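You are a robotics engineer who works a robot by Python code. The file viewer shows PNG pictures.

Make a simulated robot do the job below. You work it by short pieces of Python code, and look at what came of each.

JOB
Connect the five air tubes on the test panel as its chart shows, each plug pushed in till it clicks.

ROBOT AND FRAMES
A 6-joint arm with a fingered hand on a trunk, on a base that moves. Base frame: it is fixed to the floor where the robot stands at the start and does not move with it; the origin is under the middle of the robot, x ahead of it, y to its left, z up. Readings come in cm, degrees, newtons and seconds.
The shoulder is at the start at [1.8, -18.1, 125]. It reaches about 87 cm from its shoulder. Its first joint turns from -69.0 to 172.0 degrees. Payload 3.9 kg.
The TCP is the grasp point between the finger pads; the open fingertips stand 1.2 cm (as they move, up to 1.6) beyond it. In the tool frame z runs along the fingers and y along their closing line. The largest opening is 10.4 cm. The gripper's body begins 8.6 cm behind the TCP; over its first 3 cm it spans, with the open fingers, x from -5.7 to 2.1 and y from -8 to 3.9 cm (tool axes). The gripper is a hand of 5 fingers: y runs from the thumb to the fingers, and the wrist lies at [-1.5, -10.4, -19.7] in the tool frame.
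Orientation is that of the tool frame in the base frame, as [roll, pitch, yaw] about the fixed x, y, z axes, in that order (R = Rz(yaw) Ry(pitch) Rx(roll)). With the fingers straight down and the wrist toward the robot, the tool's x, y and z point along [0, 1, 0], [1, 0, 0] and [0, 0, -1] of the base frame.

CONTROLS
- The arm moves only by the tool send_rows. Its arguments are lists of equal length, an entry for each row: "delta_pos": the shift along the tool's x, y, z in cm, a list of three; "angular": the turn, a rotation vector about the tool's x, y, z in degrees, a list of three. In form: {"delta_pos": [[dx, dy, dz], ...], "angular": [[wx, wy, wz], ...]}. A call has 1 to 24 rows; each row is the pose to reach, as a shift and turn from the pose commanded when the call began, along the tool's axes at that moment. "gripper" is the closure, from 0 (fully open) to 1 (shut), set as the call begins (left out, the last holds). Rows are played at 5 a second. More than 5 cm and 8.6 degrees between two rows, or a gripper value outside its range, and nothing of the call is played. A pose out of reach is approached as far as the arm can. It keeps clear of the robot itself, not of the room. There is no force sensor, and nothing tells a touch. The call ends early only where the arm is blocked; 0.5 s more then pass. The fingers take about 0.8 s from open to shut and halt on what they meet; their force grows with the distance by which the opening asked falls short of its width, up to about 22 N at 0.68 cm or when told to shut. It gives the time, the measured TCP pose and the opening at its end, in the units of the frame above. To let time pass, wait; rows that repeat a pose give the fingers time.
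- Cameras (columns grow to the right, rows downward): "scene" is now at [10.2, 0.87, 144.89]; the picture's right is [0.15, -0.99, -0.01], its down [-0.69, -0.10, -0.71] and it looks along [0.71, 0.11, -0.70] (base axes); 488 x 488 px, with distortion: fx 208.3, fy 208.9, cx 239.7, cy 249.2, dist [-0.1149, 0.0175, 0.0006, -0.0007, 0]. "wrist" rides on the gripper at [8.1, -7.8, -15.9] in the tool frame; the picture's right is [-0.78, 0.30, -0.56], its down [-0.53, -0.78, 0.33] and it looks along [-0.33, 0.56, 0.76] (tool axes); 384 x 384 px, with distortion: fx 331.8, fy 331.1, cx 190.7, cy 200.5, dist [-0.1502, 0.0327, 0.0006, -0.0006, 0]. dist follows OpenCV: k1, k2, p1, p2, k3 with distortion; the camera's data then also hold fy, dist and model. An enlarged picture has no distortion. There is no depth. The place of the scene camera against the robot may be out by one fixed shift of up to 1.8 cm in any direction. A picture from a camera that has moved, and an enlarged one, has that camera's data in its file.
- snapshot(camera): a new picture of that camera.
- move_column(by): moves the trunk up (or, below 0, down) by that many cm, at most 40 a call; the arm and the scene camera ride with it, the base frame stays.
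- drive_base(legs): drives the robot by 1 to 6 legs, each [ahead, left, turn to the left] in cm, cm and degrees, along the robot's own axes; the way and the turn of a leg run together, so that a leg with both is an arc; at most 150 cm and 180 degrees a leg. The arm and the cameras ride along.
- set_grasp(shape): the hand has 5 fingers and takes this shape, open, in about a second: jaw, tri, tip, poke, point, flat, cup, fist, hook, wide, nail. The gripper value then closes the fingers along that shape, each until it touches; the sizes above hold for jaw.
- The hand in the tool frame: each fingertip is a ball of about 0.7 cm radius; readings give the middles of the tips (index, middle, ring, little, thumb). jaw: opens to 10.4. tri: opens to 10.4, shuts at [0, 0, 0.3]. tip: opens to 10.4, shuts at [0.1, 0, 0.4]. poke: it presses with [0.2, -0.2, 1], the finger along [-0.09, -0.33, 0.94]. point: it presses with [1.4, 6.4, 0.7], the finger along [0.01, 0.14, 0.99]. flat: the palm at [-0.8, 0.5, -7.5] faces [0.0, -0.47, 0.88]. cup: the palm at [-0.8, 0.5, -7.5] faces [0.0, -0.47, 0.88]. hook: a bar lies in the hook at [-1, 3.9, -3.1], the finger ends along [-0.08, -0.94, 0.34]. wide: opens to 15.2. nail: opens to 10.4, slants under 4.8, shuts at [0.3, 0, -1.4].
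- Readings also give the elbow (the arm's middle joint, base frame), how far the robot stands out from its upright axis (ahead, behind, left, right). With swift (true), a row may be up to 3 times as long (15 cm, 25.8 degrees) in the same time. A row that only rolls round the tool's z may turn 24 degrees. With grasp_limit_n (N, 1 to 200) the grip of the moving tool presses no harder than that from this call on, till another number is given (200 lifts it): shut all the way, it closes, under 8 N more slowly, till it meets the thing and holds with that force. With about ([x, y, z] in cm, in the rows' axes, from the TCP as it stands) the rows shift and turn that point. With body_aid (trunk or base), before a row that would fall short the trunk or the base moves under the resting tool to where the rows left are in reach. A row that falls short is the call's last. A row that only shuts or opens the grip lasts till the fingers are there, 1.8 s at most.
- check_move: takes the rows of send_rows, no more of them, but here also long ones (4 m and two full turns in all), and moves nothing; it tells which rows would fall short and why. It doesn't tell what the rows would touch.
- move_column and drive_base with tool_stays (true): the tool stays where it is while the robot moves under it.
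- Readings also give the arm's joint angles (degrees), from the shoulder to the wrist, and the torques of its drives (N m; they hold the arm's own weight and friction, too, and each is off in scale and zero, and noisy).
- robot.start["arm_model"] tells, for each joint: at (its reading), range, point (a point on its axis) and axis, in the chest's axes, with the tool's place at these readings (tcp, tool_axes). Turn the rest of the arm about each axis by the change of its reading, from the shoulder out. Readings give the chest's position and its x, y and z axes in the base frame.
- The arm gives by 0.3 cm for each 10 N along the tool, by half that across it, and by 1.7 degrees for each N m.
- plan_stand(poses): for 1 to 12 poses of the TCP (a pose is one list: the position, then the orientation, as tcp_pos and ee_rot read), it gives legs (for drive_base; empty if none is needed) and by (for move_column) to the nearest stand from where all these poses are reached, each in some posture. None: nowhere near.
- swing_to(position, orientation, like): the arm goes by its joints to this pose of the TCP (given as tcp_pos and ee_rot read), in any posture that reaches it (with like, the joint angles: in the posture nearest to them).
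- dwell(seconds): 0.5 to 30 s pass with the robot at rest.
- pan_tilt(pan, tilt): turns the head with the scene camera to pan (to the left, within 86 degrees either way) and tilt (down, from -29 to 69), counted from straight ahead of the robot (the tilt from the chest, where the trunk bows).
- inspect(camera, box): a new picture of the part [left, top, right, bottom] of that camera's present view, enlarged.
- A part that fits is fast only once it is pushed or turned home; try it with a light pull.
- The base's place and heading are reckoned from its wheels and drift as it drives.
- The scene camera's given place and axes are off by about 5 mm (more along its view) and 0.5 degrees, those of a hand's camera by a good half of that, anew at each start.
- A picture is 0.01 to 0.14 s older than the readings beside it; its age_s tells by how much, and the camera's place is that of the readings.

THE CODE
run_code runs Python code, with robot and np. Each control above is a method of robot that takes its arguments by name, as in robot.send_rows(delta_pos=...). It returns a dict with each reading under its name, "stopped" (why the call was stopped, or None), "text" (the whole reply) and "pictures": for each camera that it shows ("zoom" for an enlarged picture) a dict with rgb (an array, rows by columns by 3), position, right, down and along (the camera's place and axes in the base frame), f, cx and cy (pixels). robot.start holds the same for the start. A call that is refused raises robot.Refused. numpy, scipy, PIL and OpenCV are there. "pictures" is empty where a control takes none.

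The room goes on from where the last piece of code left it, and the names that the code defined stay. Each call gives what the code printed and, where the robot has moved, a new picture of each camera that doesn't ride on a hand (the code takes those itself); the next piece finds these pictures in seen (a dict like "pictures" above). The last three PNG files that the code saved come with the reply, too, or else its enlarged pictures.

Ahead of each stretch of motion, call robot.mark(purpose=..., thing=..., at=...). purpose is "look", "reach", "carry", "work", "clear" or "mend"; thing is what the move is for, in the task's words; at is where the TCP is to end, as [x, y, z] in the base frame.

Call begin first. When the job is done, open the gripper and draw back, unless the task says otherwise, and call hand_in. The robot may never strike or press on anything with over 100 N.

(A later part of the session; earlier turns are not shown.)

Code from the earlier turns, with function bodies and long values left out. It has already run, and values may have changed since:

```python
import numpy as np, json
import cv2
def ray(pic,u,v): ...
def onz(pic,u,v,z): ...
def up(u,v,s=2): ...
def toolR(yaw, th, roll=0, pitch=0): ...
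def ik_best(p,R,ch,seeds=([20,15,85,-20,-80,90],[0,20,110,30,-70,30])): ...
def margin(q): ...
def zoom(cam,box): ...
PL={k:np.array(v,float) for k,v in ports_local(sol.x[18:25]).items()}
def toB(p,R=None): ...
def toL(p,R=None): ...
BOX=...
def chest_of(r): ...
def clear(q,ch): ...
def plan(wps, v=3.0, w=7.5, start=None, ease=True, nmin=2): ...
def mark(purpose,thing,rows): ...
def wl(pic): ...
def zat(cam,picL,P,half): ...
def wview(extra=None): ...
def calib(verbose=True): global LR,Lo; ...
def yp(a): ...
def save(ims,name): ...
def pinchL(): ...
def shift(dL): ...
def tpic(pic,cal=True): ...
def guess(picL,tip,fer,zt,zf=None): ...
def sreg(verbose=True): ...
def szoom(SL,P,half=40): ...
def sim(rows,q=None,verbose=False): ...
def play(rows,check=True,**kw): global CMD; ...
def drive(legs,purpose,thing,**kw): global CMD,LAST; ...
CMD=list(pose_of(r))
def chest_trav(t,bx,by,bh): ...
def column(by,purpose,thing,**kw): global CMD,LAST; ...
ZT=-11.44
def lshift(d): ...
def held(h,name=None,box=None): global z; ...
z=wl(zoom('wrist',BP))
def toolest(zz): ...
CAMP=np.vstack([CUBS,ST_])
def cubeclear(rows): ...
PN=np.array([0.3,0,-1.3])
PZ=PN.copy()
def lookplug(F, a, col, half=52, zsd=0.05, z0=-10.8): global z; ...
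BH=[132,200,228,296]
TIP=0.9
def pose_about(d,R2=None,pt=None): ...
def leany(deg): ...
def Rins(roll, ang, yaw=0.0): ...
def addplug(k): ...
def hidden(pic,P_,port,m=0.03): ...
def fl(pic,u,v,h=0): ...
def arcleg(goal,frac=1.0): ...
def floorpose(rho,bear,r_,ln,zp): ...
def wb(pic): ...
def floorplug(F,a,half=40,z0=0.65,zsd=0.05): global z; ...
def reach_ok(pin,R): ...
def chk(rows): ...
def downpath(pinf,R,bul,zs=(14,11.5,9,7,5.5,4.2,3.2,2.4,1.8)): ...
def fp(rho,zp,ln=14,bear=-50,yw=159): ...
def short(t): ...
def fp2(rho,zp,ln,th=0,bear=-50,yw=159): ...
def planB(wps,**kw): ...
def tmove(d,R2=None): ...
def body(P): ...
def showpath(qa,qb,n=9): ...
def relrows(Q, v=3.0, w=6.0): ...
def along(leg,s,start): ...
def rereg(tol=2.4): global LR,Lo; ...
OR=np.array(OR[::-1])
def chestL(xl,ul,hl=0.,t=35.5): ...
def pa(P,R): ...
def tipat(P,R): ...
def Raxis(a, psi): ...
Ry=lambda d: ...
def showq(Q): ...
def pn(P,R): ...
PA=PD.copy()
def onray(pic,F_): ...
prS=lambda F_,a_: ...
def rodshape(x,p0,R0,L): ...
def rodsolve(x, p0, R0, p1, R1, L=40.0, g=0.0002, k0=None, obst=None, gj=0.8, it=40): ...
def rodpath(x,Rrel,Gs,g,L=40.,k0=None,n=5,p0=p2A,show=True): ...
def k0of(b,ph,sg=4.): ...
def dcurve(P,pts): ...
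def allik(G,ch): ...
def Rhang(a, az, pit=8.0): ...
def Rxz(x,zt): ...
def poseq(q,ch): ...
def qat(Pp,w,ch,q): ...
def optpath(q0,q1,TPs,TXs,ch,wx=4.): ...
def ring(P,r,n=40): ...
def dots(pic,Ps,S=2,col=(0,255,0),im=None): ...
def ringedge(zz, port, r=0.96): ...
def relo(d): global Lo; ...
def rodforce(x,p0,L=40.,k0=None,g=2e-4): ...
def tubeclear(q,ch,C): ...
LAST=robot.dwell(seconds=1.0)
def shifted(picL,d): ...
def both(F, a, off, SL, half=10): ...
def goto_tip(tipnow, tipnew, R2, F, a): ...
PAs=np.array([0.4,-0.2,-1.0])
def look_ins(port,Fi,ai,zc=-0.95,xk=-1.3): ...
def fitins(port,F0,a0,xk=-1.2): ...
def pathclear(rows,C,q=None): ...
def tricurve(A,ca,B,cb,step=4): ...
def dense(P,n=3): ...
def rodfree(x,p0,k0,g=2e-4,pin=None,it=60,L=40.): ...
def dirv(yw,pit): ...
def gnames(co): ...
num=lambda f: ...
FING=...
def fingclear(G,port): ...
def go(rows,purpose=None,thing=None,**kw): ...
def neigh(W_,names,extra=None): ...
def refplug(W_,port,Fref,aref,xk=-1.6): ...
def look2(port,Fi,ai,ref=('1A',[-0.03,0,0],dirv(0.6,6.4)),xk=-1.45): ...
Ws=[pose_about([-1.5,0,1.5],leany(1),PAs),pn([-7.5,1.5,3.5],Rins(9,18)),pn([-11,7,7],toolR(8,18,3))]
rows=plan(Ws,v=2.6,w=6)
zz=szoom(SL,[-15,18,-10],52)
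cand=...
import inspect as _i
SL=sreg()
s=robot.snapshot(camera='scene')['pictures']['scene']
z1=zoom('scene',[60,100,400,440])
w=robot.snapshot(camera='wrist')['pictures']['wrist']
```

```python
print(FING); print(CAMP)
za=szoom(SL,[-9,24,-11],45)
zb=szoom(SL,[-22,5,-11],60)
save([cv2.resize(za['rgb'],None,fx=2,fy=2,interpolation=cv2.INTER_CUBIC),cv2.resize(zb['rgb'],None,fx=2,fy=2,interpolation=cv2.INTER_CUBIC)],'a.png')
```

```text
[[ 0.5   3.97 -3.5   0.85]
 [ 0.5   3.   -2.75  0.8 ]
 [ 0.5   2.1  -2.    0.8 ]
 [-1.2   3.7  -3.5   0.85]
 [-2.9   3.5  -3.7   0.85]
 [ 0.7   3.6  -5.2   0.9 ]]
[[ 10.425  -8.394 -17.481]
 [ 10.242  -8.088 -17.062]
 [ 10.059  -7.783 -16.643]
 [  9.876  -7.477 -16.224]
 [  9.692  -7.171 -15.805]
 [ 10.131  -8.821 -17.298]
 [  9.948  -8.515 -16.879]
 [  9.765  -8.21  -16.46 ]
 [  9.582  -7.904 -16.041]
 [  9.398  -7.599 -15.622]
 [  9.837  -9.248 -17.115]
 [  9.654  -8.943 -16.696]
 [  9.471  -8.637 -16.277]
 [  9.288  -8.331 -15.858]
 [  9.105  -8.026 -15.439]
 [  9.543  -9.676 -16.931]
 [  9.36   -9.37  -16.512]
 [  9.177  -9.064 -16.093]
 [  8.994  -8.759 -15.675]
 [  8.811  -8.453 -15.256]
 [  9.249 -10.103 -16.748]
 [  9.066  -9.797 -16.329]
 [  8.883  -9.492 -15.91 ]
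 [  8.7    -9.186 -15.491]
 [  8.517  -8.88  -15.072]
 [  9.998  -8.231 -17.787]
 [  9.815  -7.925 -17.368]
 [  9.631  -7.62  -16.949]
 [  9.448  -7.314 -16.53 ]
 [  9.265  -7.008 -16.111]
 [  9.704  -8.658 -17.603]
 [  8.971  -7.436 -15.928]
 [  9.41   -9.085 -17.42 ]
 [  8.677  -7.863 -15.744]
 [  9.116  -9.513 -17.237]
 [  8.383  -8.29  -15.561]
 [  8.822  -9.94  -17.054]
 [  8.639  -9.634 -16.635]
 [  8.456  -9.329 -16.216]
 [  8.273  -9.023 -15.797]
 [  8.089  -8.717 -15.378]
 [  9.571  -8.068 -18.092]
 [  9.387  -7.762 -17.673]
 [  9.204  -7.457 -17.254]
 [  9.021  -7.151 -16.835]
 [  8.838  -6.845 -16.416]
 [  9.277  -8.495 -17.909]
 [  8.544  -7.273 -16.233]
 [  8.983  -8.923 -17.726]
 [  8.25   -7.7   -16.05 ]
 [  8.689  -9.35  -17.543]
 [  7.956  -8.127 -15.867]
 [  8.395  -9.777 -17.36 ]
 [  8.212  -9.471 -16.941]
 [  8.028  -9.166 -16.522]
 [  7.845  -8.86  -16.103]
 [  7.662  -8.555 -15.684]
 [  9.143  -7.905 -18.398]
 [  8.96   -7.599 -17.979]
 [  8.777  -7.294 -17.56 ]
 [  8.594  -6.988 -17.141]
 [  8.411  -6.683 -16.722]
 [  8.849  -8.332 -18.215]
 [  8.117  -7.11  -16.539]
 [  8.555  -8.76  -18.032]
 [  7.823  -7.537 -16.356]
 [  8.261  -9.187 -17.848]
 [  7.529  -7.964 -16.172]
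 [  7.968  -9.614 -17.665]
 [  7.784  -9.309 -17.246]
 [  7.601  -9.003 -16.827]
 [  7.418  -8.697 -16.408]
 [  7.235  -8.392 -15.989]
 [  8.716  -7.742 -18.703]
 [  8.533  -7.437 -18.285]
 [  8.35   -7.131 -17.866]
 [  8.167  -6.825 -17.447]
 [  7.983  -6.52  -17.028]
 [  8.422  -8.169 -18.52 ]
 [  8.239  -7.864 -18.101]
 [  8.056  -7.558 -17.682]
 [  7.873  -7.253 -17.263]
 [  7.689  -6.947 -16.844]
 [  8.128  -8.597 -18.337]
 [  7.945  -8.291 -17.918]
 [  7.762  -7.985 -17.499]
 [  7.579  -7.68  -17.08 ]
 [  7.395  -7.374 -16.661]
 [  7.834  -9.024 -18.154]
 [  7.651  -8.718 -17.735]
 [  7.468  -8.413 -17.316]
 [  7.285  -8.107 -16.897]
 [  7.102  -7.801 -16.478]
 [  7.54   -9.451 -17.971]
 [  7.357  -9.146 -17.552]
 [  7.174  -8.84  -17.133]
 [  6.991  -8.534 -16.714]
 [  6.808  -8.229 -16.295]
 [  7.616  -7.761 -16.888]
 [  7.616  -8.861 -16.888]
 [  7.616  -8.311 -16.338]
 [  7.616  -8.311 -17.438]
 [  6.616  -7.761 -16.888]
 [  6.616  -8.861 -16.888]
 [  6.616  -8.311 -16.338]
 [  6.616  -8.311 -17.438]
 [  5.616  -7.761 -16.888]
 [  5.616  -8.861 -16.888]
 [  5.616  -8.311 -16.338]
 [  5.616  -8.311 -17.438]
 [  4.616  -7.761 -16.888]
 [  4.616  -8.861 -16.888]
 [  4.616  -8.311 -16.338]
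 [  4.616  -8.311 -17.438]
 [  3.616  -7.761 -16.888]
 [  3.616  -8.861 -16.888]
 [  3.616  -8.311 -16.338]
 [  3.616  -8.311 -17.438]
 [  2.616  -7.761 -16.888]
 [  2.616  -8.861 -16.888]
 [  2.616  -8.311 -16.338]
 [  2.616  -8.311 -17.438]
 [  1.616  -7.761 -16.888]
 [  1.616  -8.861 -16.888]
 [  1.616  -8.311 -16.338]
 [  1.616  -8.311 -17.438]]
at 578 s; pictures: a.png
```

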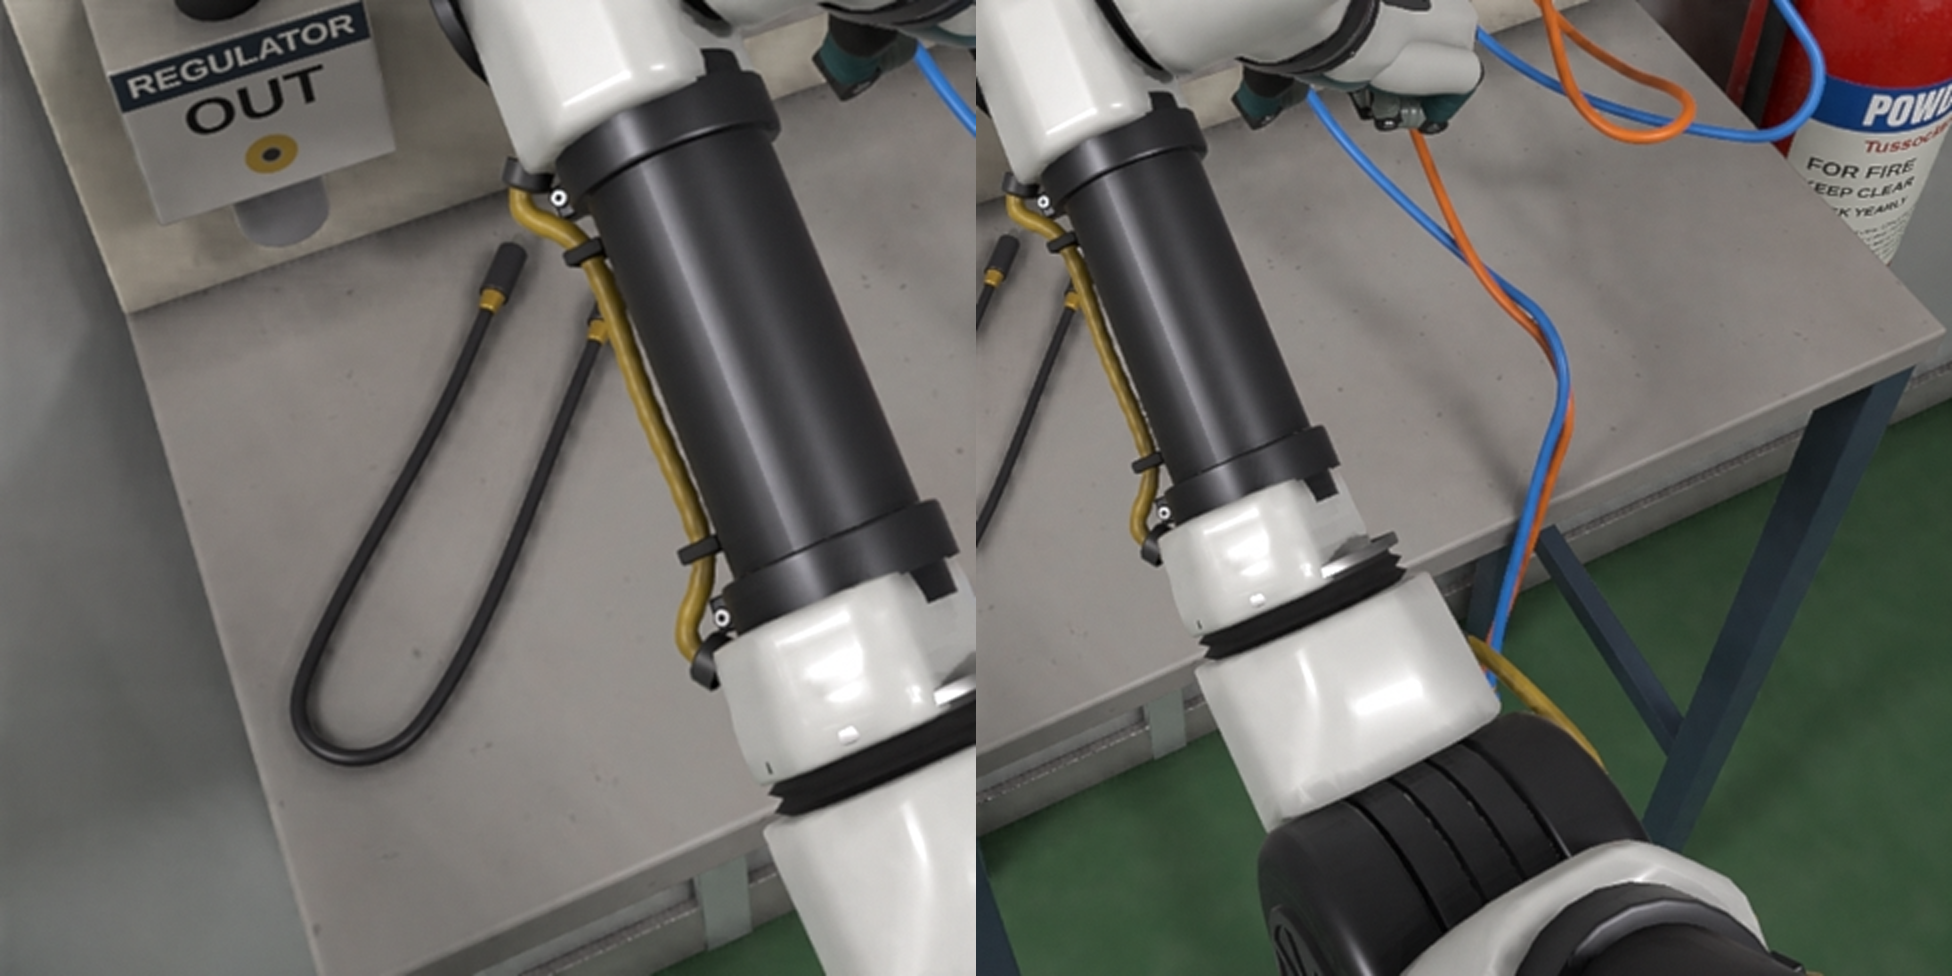

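```python
for nm,px in [('door corner',(272,772)),('door sill',(210,800)),('wall foot',(250,738)),('door sill2',(0,900)),('leg',(432,762))]:
    print(nm,onz(SL,*up(*px),-97.3).round(1))
def zp(zz,u,v,z_): return onz(zz,*up(u,v),z_)
Rleg=[zp(za,u,v,ZT+0.3) for u,v in [(595,348),(570,400),(545,470),(520,540),(490,610),(455,675),(420,730),(390,752),(358,758),(320,745),(298,710),(310,665),(340,600),(380,530),(420,455),(455,385),(487,313)]]
print(np.round(Rleg,1))
print('K2',zp(za,513,247,ZT+.64).round(1),zp(za,492,300,ZT+.64).round(1),'K1 fer',zp(za,599,330,ZT+.64).round(1))
# camera clearance at P over roll and lean
def Gins(port,roll,lean,s=2.0,dz=0,dx=0): 
    R=Rins(roll,lean);return PL[port]+np.array([-s+dx,0,dz])-R@PAs,R
print('roll  '+' '.join('%12d'%l for l in (12,16,20,24,28,32)))
for roll in (10,0,-10,-20,-25,-30,-33,-36,-40,-45,-50,-60):
    print('%4d '%roll,' '.join('%5.1f %-6s'%cubeclear([toB(*Gins('P',roll,l))]) for l in (12,16,20,24,28,32)),fingclear(Gins('P',roll,22),'1A'))
```

```text
door corner [ -5.   84.4 -97.3]
door sill [ -6.3 105.6 -97.3]
wall foot [  9.1  90.4 -97.3]
door sill2 [-10.1 167.3 -97.3]
leg [-22.5  33.4 -97.3]
[[ -4.7  18.8 -11.1]
 [ -6.7  20.5 -11.1]
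 [ -9.4  22.5 -11.1]
 [-11.9  24.3 -11.1]
 [-14.3  26.2 -11.1]
 [-16.3  28.1 -11.1]
 [-17.8  29.9 -11.1]
 [-18.1  31.  -11.1]
 [-17.9  32.1 -11.1]
 [-16.9  33.1 -11.1]
 [-15.3  33.5 -11.1]
 [-13.7  32.7 -11.1]
 [-11.6  31.  -11.1]
 [ -9.4  28.9 -11.1]
 [ -6.7  26.6 -11.1]
 [ -4.1  24.4 -11.1]
 [ -1.2  22.1 -11.1]]
K2 [  1.4  20.1 -10.8] [ -0.9  21.8 -10.8] K1 fer [ -4.2  18.4 -10.8]
roll            12           16           20           24           28           32
  10   -2.8 nest    -2.4 nest    -1.7 nest    -0.5 nest     0.7 nest     2.0 nest   0.19
   0   -2.8 nest    -2.8 nest    -1.7 nest    -0.5 nest     0.7 nest     2.0 nest   0.81
 -10   -2.8 nest    -2.8 nest    -1.8 nest    -0.5 nest     0.7 nest     2.0 nest   1.48
 -20   -2.1 nest    -1.8 nest    -1.5 nest    -0.5 nest     0.7 nest     2.0 nest   2.02
 -25   -0.9 nest    -0.8 nest    -0.5 nest    -0.3 nest     0.7 nest     2.0 nest   2.23
 -30    0.2 nest     0.3 nest     0.5 nest     0.7 nest     1.2 nest     2.2 nest   2.45
 -33   -0.4 knob    -0.3 knob     0.0 knob     1.1 knob     1.9 nest     2.7 nest   2.58
 -36   -0.9 knob    -1.1 knob    -0.2 knob     0.8 knob     2.0 knob     3.1 reg    2.71
 -40   -1.4 knob    -1.4 knob    -0.6 knob     0.5 knob     1.6 reg      2.6 reg    2.88
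 -45   -1.6 knob    -1.6 knob    -0.9 reg      0.1 reg      1.1 reg      2.2 reg    3.1
 -50   -2.7 reg     -2.2 reg     -1.4 reg     -0.5 reg      0.7 reg      2.0 reg    3.31
 -60   -2.8 reg     -2.9 reg     -1.8 reg     -0.5 reg      0.7 reg      2.0 reg    3.73
at 578 s; pictures: none, as the robot has not moved
```

```python
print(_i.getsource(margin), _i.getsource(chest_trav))
GS={'tp':pn([-11.9,24.3,-10.6],toolR(-37,18,0)),'tp2':pn([-19,17.5,-10],toolR(-27,18,0)),'K1':pn([-9.1,12.4,-10.6],toolR(-28,20,-2)),'Ppre':Gins('P',-32,24,dx=-3),'P':Gins('P',-32,24),'K2':pn([-3,23,-10.6],toolR(25,20,-2)),'REG':Gins('REG',10,18),'REGm':Gins('REG',-12,18)}
for xl,ul,t in [(-66,36.6,45.6),(-66,48,45.6),(-66,55,45.6),(-66,55,35.5),(-66,62,35.5),(-70,58,35.5),(-66,62,45.6),(-72,55,40)]:
    c_=chestL(xl,ul,0,t);print(xl,ul,t)
    for k,G in GS.items():
        q,er=ik_best(*toB(*G),c_,seeds=([43,-2,51,-39,-108,122],[30,10,80,-30,-90,80]));print('   ',k,q.round(0),round(er,2),'m %.0f'%margin(q),clear(q,c_))
```

```text
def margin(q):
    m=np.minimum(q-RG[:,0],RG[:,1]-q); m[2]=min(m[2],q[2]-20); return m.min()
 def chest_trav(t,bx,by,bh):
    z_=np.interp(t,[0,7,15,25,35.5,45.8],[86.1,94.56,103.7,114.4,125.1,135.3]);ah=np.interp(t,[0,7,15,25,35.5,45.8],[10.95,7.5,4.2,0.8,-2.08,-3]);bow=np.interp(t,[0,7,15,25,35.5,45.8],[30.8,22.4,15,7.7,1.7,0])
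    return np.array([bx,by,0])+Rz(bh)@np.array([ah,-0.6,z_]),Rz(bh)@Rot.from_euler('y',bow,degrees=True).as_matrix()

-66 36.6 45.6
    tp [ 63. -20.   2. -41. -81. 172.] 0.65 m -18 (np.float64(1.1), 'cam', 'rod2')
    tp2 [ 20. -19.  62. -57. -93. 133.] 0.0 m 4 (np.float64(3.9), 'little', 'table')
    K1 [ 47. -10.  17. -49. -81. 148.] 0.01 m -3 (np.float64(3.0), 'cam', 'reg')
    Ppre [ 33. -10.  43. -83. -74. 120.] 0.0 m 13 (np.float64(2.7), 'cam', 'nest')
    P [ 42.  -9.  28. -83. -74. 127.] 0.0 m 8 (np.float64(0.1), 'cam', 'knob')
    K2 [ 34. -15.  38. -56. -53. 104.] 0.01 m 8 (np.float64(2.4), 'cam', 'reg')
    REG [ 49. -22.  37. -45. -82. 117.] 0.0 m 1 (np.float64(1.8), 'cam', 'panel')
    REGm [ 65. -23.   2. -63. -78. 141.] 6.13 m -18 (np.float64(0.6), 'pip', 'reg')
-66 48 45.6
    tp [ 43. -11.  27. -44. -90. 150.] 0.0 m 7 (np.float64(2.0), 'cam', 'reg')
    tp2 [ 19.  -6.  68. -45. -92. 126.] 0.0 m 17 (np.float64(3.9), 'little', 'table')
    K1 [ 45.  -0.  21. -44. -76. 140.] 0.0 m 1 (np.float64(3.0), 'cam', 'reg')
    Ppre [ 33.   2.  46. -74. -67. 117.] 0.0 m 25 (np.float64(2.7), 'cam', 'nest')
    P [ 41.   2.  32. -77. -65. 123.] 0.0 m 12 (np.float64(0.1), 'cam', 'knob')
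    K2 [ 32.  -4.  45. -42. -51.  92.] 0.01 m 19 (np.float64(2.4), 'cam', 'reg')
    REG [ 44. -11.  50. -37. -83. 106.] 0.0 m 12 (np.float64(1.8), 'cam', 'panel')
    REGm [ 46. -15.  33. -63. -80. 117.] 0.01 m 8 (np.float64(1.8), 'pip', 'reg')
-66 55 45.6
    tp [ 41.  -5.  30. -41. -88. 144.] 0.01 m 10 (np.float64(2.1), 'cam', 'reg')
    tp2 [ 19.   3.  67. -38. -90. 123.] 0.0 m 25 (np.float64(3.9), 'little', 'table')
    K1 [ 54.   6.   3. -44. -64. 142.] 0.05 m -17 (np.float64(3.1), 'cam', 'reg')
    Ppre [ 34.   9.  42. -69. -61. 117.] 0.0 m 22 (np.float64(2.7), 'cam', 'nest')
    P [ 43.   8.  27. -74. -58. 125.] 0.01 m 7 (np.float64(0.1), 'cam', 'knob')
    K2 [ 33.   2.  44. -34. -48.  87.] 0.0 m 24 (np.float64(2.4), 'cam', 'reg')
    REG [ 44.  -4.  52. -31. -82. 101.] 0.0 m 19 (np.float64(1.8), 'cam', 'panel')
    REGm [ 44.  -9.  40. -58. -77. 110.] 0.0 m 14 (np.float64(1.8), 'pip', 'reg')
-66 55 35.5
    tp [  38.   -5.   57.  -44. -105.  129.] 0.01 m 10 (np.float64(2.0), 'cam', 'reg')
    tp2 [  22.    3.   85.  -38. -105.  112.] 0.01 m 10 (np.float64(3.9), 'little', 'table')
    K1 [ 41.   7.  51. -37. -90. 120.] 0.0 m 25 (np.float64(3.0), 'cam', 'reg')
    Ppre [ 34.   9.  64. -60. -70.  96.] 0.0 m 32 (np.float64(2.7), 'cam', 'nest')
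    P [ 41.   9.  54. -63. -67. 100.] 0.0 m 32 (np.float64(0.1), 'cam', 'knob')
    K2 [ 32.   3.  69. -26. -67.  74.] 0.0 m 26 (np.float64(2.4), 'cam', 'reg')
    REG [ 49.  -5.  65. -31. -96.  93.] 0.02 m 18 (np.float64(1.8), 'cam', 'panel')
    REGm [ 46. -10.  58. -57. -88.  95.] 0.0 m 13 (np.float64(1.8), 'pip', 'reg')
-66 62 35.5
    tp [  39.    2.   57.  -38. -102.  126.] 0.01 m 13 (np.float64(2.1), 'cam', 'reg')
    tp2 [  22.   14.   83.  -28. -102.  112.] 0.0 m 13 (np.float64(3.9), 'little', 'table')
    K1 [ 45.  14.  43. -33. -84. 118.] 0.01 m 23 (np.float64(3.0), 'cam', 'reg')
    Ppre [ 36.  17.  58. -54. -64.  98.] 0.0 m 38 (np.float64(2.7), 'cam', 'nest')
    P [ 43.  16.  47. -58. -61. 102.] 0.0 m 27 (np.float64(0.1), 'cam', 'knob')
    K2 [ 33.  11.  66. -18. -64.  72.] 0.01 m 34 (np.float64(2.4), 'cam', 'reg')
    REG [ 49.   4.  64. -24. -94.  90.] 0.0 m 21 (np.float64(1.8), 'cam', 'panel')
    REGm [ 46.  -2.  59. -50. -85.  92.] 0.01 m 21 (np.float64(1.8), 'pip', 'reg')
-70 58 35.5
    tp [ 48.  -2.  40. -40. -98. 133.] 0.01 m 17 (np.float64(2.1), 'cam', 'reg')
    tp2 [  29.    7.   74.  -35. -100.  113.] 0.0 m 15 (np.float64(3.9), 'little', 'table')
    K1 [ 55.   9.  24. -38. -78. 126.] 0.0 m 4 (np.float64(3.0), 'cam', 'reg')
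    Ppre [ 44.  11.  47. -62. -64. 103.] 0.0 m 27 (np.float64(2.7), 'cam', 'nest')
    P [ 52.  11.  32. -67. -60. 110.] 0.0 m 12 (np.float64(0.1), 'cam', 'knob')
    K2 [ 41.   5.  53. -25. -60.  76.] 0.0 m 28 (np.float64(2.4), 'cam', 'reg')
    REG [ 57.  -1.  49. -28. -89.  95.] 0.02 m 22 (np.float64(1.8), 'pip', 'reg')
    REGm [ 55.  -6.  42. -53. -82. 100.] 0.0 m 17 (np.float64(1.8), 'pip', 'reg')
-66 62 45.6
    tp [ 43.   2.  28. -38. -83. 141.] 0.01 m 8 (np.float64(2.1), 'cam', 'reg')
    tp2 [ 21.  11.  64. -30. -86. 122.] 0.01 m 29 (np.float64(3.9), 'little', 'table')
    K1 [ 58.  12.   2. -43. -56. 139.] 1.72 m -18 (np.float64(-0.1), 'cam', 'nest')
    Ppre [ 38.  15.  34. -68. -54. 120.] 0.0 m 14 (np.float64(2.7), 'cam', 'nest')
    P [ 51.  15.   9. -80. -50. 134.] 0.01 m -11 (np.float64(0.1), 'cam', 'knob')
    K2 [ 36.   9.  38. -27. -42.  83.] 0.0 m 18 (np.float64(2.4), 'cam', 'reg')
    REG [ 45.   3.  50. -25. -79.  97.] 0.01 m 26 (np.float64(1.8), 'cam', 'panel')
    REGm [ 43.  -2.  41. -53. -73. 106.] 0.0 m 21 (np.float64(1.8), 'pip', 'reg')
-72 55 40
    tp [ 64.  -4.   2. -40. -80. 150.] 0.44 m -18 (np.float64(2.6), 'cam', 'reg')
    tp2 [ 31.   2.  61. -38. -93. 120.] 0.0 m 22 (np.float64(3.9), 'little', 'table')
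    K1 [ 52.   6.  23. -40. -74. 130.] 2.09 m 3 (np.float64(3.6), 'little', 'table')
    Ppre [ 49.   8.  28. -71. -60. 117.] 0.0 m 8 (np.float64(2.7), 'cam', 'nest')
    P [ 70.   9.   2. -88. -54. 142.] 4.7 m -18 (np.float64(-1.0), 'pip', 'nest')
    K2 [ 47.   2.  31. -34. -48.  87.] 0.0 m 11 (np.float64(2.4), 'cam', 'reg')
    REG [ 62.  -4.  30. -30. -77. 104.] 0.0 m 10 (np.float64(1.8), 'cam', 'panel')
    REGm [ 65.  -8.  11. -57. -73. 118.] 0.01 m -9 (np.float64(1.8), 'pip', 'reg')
at 578 s; pictures: none, as the robot has not moved
```

```python
b=toB(np.array([-66,60,-97.3]));goal=[b[0],b[1],LAST['robot x, y, heading'][2]];leg=arcleg(goal);print(leg)
drive([leg],'reach','black air tube')
column(-10.0,'reach','black air tube');ch=chest_of(LAST)
rereg();SL=sreg();print(pinchL())
w=robot.snapshot(camera='wrist')['pictures']['wrist']
za=szoom(SL,[-9,24,-11],55)
save([cv2.resize(za['rgb'],None,fx=2,fy=2,interpolation=cv2.INTER_CUBIC),cv2.resize(w['rgb'],None,fx=2,fy=2,interpolation=cv2.INTER_CUBIC)],'a.png')
```

```text
[0.48914508636273235, 24.0057838013562, 0.0]
t 580.0 [8.68, 74.38, -6.2] None gap 2.31
t 581.8 [60.41, 38.95, 93.22] [-35.5, 10.2] [ 30.  -4.  90. -35. -96.  79.] gap 2.31
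rereg ['NC', 'NO', 'P'] [-0.12  0.18 -0.06  0.41] sd [0.18 0.16 0.08 0.27] rms 0.39 Lo [67.344  6.751 97.278] [ 0.21  -0.073 -6.215]
scene reg ['NC', 'NO', 'P'] [-0.01  0.03  0.17] [ 0.07 -0.05  0.12] rms 0.54
(array([-10.491,  31.159,  -2.836]), array([[ 0.945,  0.126,  0.301],
       [ 0.104, -0.991,  0.089],
       [ 0.309, -0.053, -0.95 ]]))
at 582 s; pictures: scene, a.png
```

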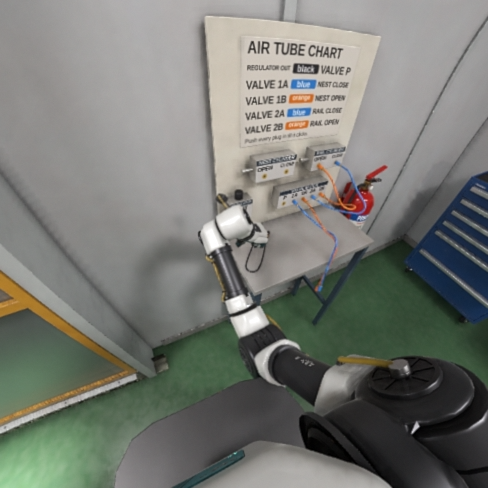

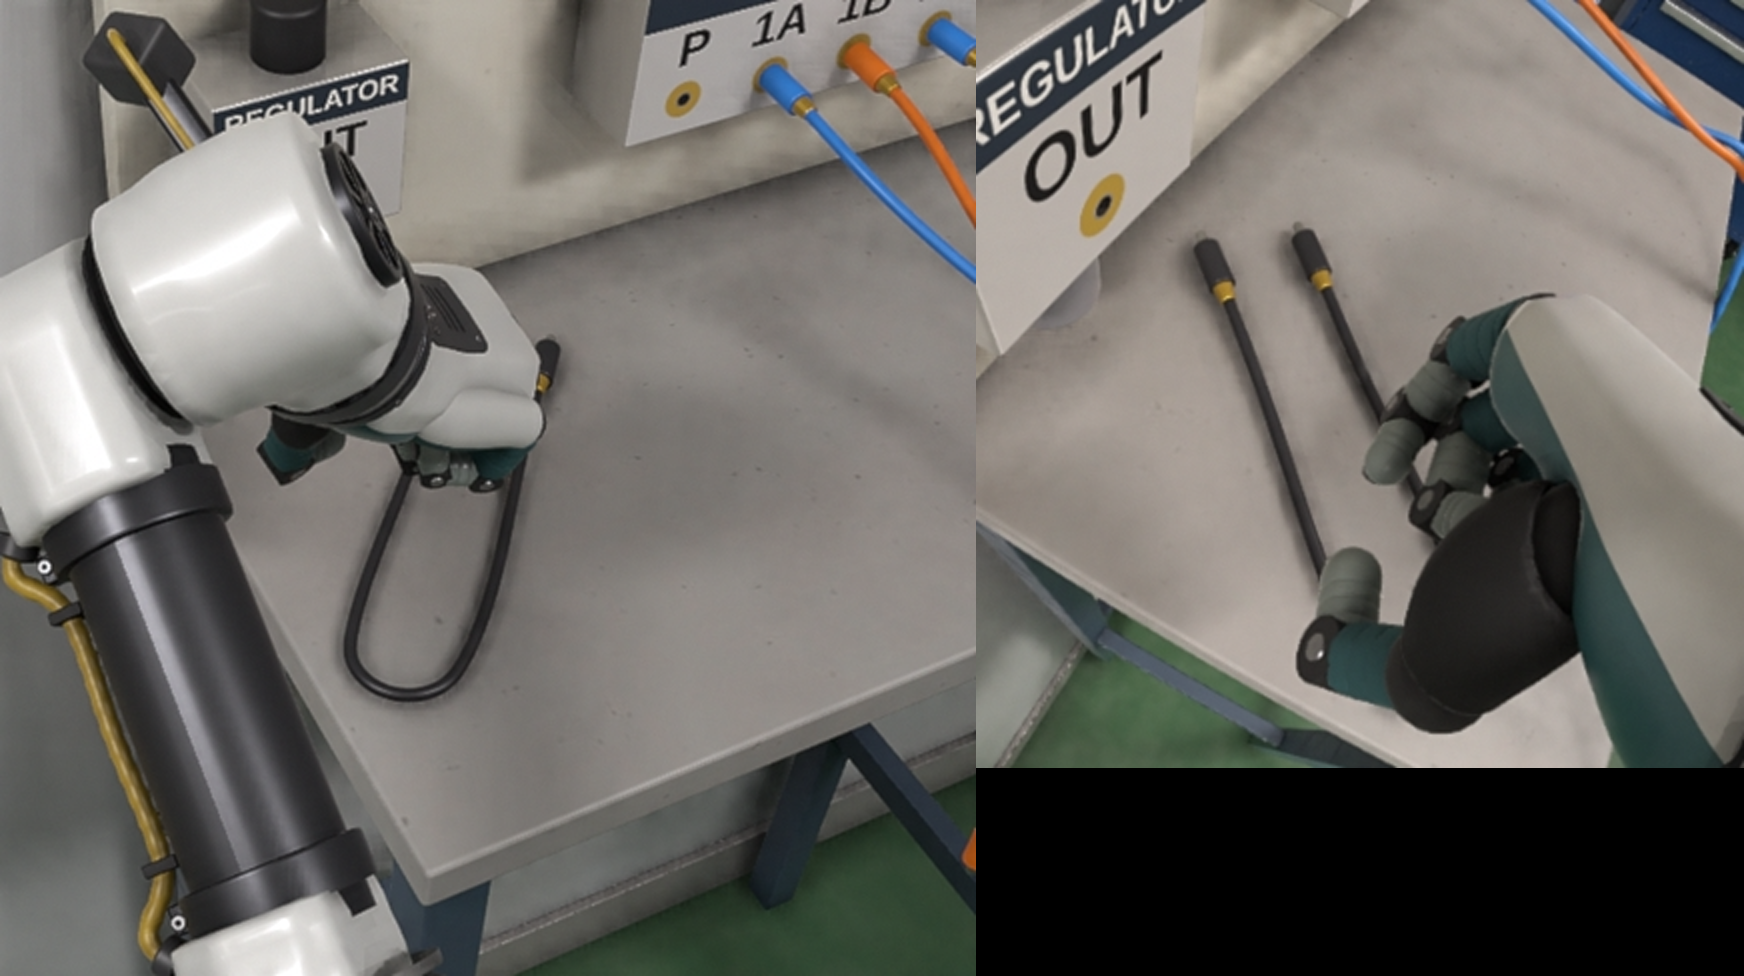

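```python
wview();calib();SL=sreg()
pic=robot.snapshot(camera='wrist')['pictures']['wrist'];W=wl(pic);T_=tpic(pic)
def onx(P_,u,v,x):
    o,d=ray(P_,u,v);return o+d*(x-o[0])/d[0]
for nm,px,x in [('thumb IP',(1322-976,655),0.9),('thumb IP low',(1300-976,668),0.5),('thumb tip',(1350-976,575),0.3),('idx tip',(1385-976,465),0.3),('idx DIP',(1398-976,410),0.9),('mid DIP',(1430-976,503),-0.6),('mid PIP',(1478-976,415),-0.8)]: print(nm,onx(T_,*up(*px),x).round(2))
print(LAST['fingertips'])
held.col='k'
F1,a1=guess(W,(1299-976,226),(1323-976,282),-10.8);F2,a2=guess(W,(1199-976,233),(1226-976,293),-10.8);print(F1,yp(a1),F2,yp(a2))
F1,a1=lookplug(F1,a1,'k',half=30);i1=z['im'];F2,a2=lookplug(F2,a2,'k',half=30);i2=z['im']
save([i1,i2],'a.png')
for px in [(1328,295),(1352,355),(1380,415),(1415,485),(1435,535)]: print(onz(W,*up(px[0]-976,px[1]),ZT+.3).round(2))
for px in [(1230,305),(1255,380),(1283,460),(1305,525),(1320,570)]: print(onz(W,*up(px[0]-976,px[1]),ZT+.3).round(2))
```

```text
ports seen ['REG']
views 24 rms 0.40 dt [-0.086 -0.376 -0.254] [0.039 0.029 0.036] dr [-0.38  -0.071 -0.035] s 0.0025 
 Lo [67.345  6.638 97.362] [1.316 1.661 2.254] [ 0.218 -0.051 -6.217] last e [-0.  0. -0.] [0. 0. 0.]
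scene reg ['NC', 'NO', 'P'] [-0.02  0.01  0.23] [ 0.11 -0.01  0.16] rms 0.72
thumb IP [ 0.9  -4.25 -2.03]
thumb IP low [ 0.5 -4.4 -0.4]
thumb tip [ 0.3  -1.74 -0.96]
idx tip [ 0.3   1.86 -0.85]
idx DIP [ 0.9   3.21 -1.64]
mid DIP [-0.6   0.68 -2.35]
mid PIP [-0.8   3.53 -3.23]
[[0.28, 1.76, -1.42], [-0.9, -0.48, -4.74], [-2.51, -0.75, -5.61], [-3.61, -0.88, -6.27], [0.3, -1.85, -1.51]]
[ -2.397  16.738 -10.8  ] [-41.548   0.   ] [  1.075  20.235 -10.8  ] [-37.208   0.   ]
plug [ -2.35  16.7  -10.89] [-41.1  -0.7] n 32 | tool F [ 4.08 15.67  7.66] [0.639 0.747 0.181] at pinch [ 0.3  11.26  6.59]
plug [  1.06  20.19 -10.89] [-38.7  -1. ] n 29 | tool F [ 7.67 12.64  8.98] [0.667 0.719 0.196] at pinch [0.3  4.69 6.82]
[ -4.96  18.83 -11.14]
[ -7.44  21.13 -11.14]
[ -9.9   23.15 -11.14]
[-12.67  25.3  -11.14]
[-14.36  26.87 -11.14]
[ -1.52  22.13 -11.14]
[ -4.42  24.81 -11.14]
[ -7.26  27.38 -11.14]
[ -9.36  29.34 -11.14]
[-10.74  30.64 -11.14]
at 582 s; pictures: a.png
```

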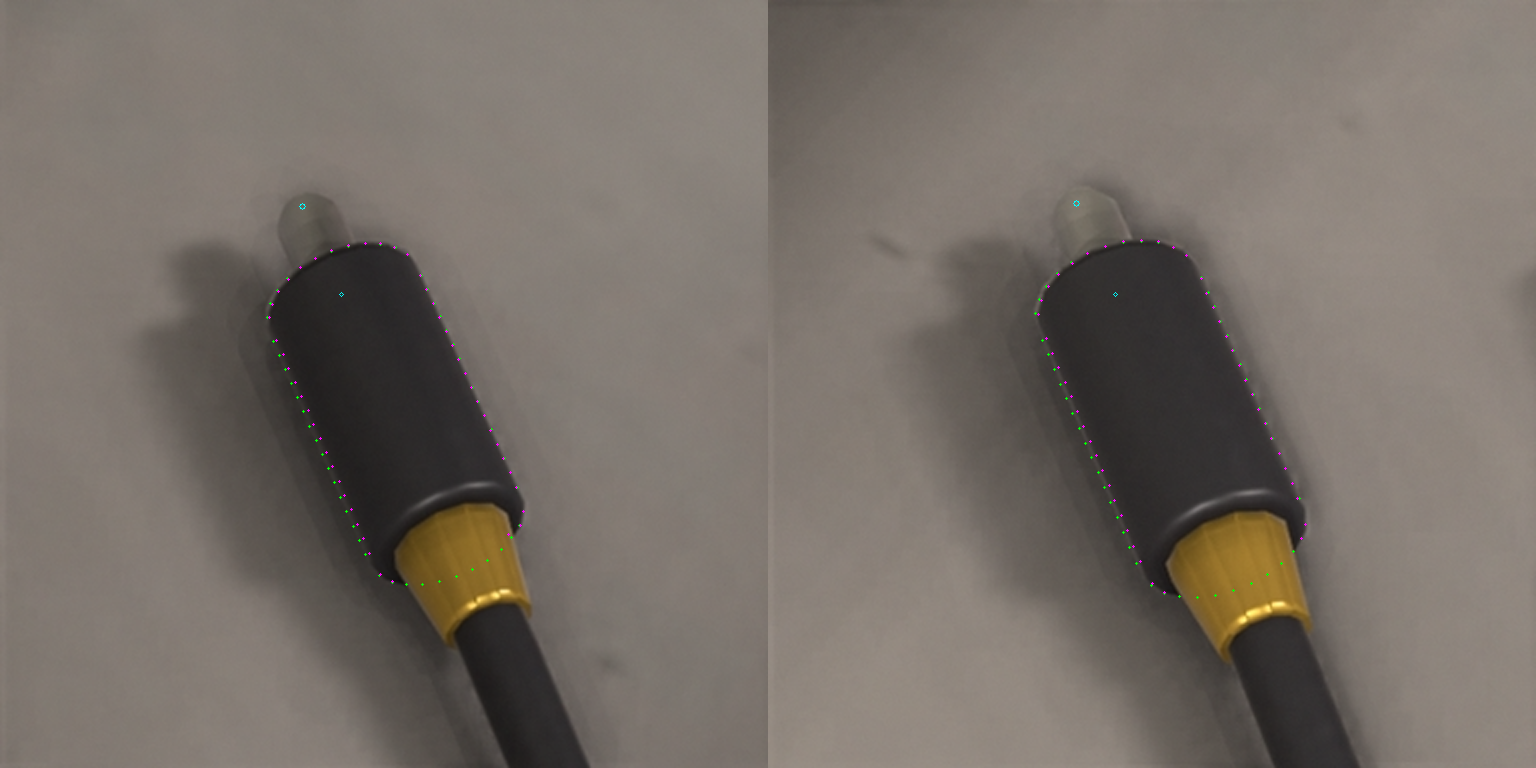

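```python
Rt_=toolR(-40,12,-1.5);PTP=np.array([-12.7,25.33,-10.6])
rows=plan([pn(PTP+[0,0,2.5],Rt_)],v=2.5,w=7);print(cubeclear(rows));go(rows,'reach','black air tube',gripper=0.85)
pic=robot.snapshot(camera='wrist')['pictures']['wrist'];W=wl(pic)
zz=wl(zat('wrist',W,PTP+[1,0,0],90));pt,Rt=toolest(zz);print('pinch by cam',(pt+Rt@PN).round(2),LAST['fingertips'])
im=dots(zz,[PTP+[0,0,-0.54]+s*dirv(-39,0) for s in (-1,0,2,4,6,8)]) if True else zz['rgb']
save([im],'a.png')
```

```text
(2.637333512649545, 'knob')
rows 8 clear (1.7, 'cam', 'reg') margin 4 err 0.00 maxdq 7 q2max 1 q [  43.    1.   56.  -38. -111.  124.] OK
t 583.8 pinch [-12.77  25.18  -7.97] err [-0.08 -0.15  0.13] [-0.1  0.4 -0.1] gap 1.55 q [  43.    1.   56.  -38. -112.  123.] stopped None
pinch by cam [-12.79  25.29  -7.89] [[0.25, 1.54, -1.34], [-0.9, -0.48, -4.74], [-2.55, -0.68, -5.48], [-3.53, -0.82, -6.25], [0.26, -1.59, -1.5]]
at 584 s; pictures: scene, a.png
```

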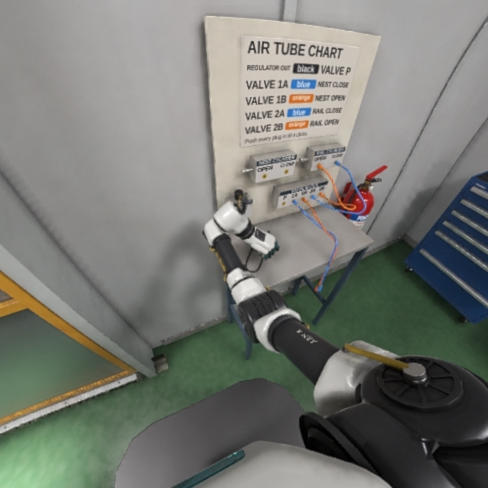

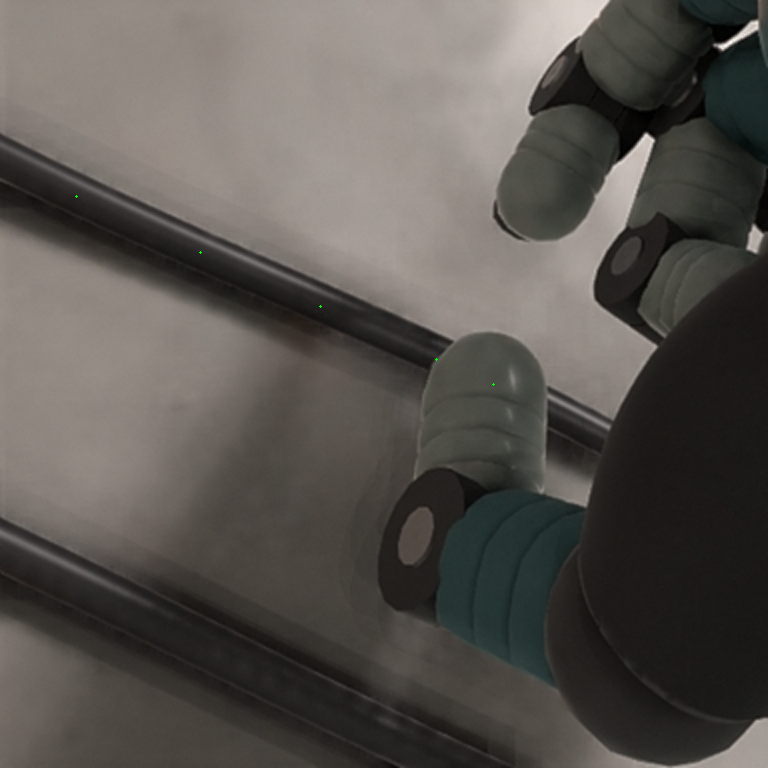

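```python
rows=plan([lshift([0.07,0.03,-2.75])],v=1.3);go(rows,'reach','black air tube')
Tq0=LAST['joint torques']
r=play([shift([0,0,0])]*3,check=False,gripper=1.0,grasp_limit_n=7);print(r['fingertips'])
pic=robot.snapshot(camera='wrist')['pictures']['wrist'];zz=wl(zoom('wrist',BH));print(toolest(zz)[0]+toolest(zz)[1]@PN)
save([cv2.resize(pic['rgb'],None,fx=2,fy=2,interpolation=cv2.INTER_CUBIC),zz['rgb']],'a.png')
p,R=toL(*CMD);P0=p+R@PN
rows=plan([pn(P0+[-0.6,-0.6,0.45],toolR(-39,12.5,-1.5)),pn(P0+[-5,-6,0.6],toolR(-30,16,-1.5))],v=1.4,w=4);sim(rows);print(chk(rows))
```

```text
rows 4 clear (0.8, 'cam', 'reg') margin 5 err 0.02 maxdq 2 q2max 1 q [  42.    1.   52.  -37. -107.  127.] OK
t 585.3 pinch [-12.62  25.25 -10.72] err [ 0.01 -0.11  0.13] [0.  0.1 0.1] gap 1.56 q [  42.    1.   53.  -37. -108.  126.] stopped None
t 586.9 pinch [-12.59  25.08 -10.85] err [ 0.03 -0.28  0.  ] [0.  0.1 0.1] gap 0.03 q [  42.    1.   52.  -37. -108.  126.] stopped None
[[0.39, 0.37, -1.33], [-0.75, -0.4, -5.13], [-2.53, -0.72, -5.89], [-3.62, -0.69, -6.53], [0.25, -1.2, -1.48]]
[-12.67   25.167 -10.73 ]
rows 7 clear (1.4, 'cam', 'reg') margin 7 err 0.02 maxdq 5 q2max 9 q [  27.    9.   76.  -34. -104.  113.] OK
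every row is in reach
at 587 s; pictures: scene, a.png
```

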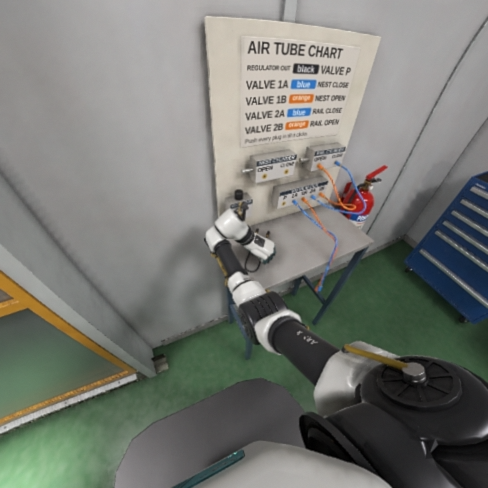

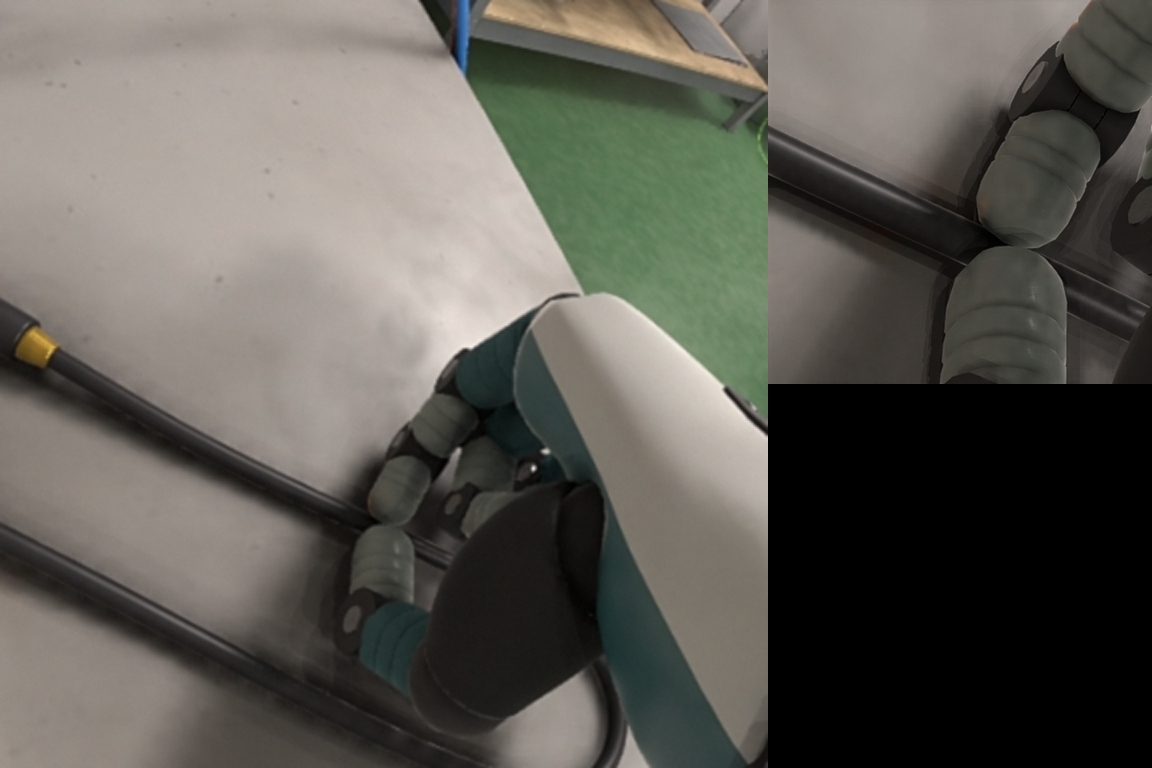

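```python
go(rows,'carry','black air tube');print(LAST['fingertips'])
pic=robot.snapshot(camera='wrist')['pictures']['wrist'];W=wl(pic);SL=sreg()
za=szoom(SL,[-12,20,-11],50)
save([cv2.resize(za['rgb'],None,fx=2,fy=2,interpolation=cv2.INTER_CUBIC),cv2.resize(pic['rgb'],None,fx=2,fy=2,interpolation=cv2.INTER_CUBIC)],'a.png')
```

```text
rows 7 clear (1.4, 'cam', 'reg') margin 7 err 0.02 maxdq 5 q2max 9 q [  27.    9.   76.  -34. -104.  113.] OK
t 588.9 pinch [-17.7   19.23 -10.25] err [-0.08 -0.14 -0.  ] [-0.3  0.2  0.1] gap 0.03 q [  27.    8.   77.  -35. -105.  113.] stopped None
[[0.51, 0.42, -1.31], [-0.83, -0.38, -5.34], [-2.48, -0.57, -6.08], [-3.72, -0.75, -6.73], [0.25, -1.2, -1.48]]
scene reg ['NC', 'NO', 'P', 'REG'] [-0.03 -0.01  0.23] [ 0.1  -0.    0.13] rms 0.70
at 589 s; pictures: scene, a.png
```

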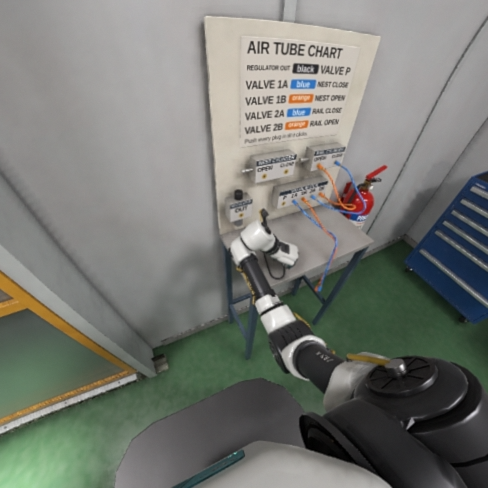

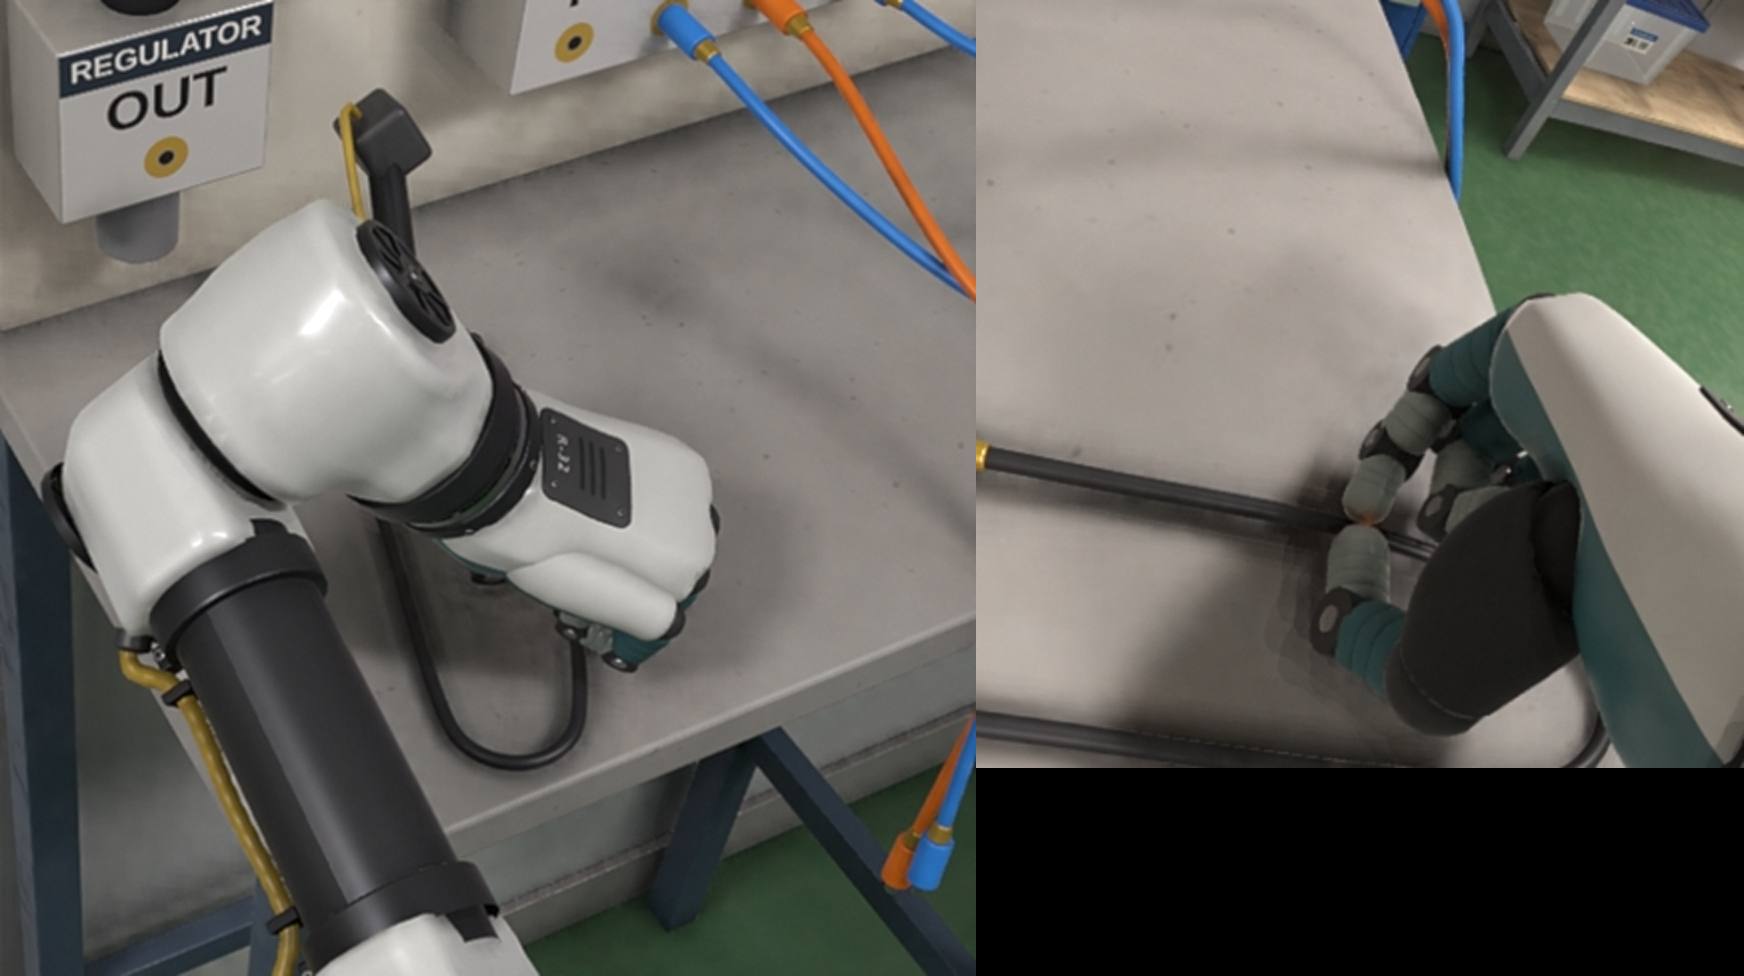

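```python
for px in [(984,456),(1100,478),(1200,497),(1300,517),(1420,548)]: print(onz(W,*up(px[0]-976,px[1]),-10.8).round(2))
for px in [(980,725),(1100,735),(1250,748),(1350,758)]: print(onz(W,*up(px[0]-976,px[1]),ZT+.3).round(2))
for px in [(385,525),(405,600),(430,690),(460,745),(515,763),(560,745),(580,700),(578,650)]: print(zp(za,*px,ZT+0.4).round(1))
```

```text
[ -7.68  16.48 -10.8 ]
[-10.59  17.23 -10.8 ]
[-13.17  17.93 -10.8 ]
[-15.87  18.71 -10.8 ]
[-19.31  19.97 -10.8 ]
[ -7.64  22.99 -11.14]
[-10.25  23.55 -11.14]
[-13.69  24.4  -11.14]
[-16.14  25.11 -11.14]
[-12.2  24.4 -11. ]
[-15.9  25.6 -11. ]
[-20.1  27.  -11. ]
[-22.7  27.2 -11. ]
[-24.2  25.9 -11. ]
[-24.2  23.9 -11. ]
[-22.8  22.1 -11. ]
[-20.8  20.9 -11. ]
at 589 s; pictures: none, as the robot has not moved
```

```python
p,R=toL(*CMD);P0=p+R@PN
rows=plan([pn(P0+[-2.3,-1.2,-0.35],toolR(-24,16,-1.5))],v=1.2,w=4);go(rows,'carry','black air tube')
mark('clear','black air tube',[shift([0,0,0])]);play([shift([0,0,0])]*2,check=False,gripper=0.8)
rows=plan([pn(P0+[-2.0,-1.3,1.8],toolR(-23,16.5,-1.5)),pn([-10.5,15.6,-7.6],toolR(-11,18,-2.5))],v=2.5,w=6);print(cubeclear(rows));go(rows,'reach','black air tube plug')
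pic=robot.snapshot(camera='wrist')['pictures']['wrist'];W=wl(pic)
save([cv2.resize(pic['rgb'],None,fx=2,fy=2,interpolation=cv2.INTER_CUBIC)],'a.png')
```

```text
rows 4 clear (3.5, 'little', 'table') margin 11 err 0.02 maxdq 3 q2max 11 q [  20.   11.   85.  -31. -103.  108.] OK
t 590.0 pinch [-19.98  17.99 -10.62] err [-0.06 -0.18 -0.02] [-0.   0.3  0. ] gap 0.03 q [  20.   11.   85.  -32. -103.  108.] stopped None
t 591.5 pinch [-20.    17.99 -10.65] err [-0.08 -0.17 -0.05] [-0.   0.3 -0.1] gap 2.14 q [  20.   11.   85.  -32. -103.  108.] stopped None
(4.424553715107638, 'nest')
rows 6 clear (4.0, 'cam', 'nest') margin 11 err 0.02 maxdq 6 q2max 13 q [ 33.  13.  70. -29. -89.  99.] OK
t 593.2 pinch [-10.61  15.34  -7.67] err [-0.11 -0.26 -0.07] [0.1 0.1 0.2] gap 2.13 q [ 33.  13.  71. -30. -89.  98.] stopped None
at 593 s; pictures: scene, a.png
```

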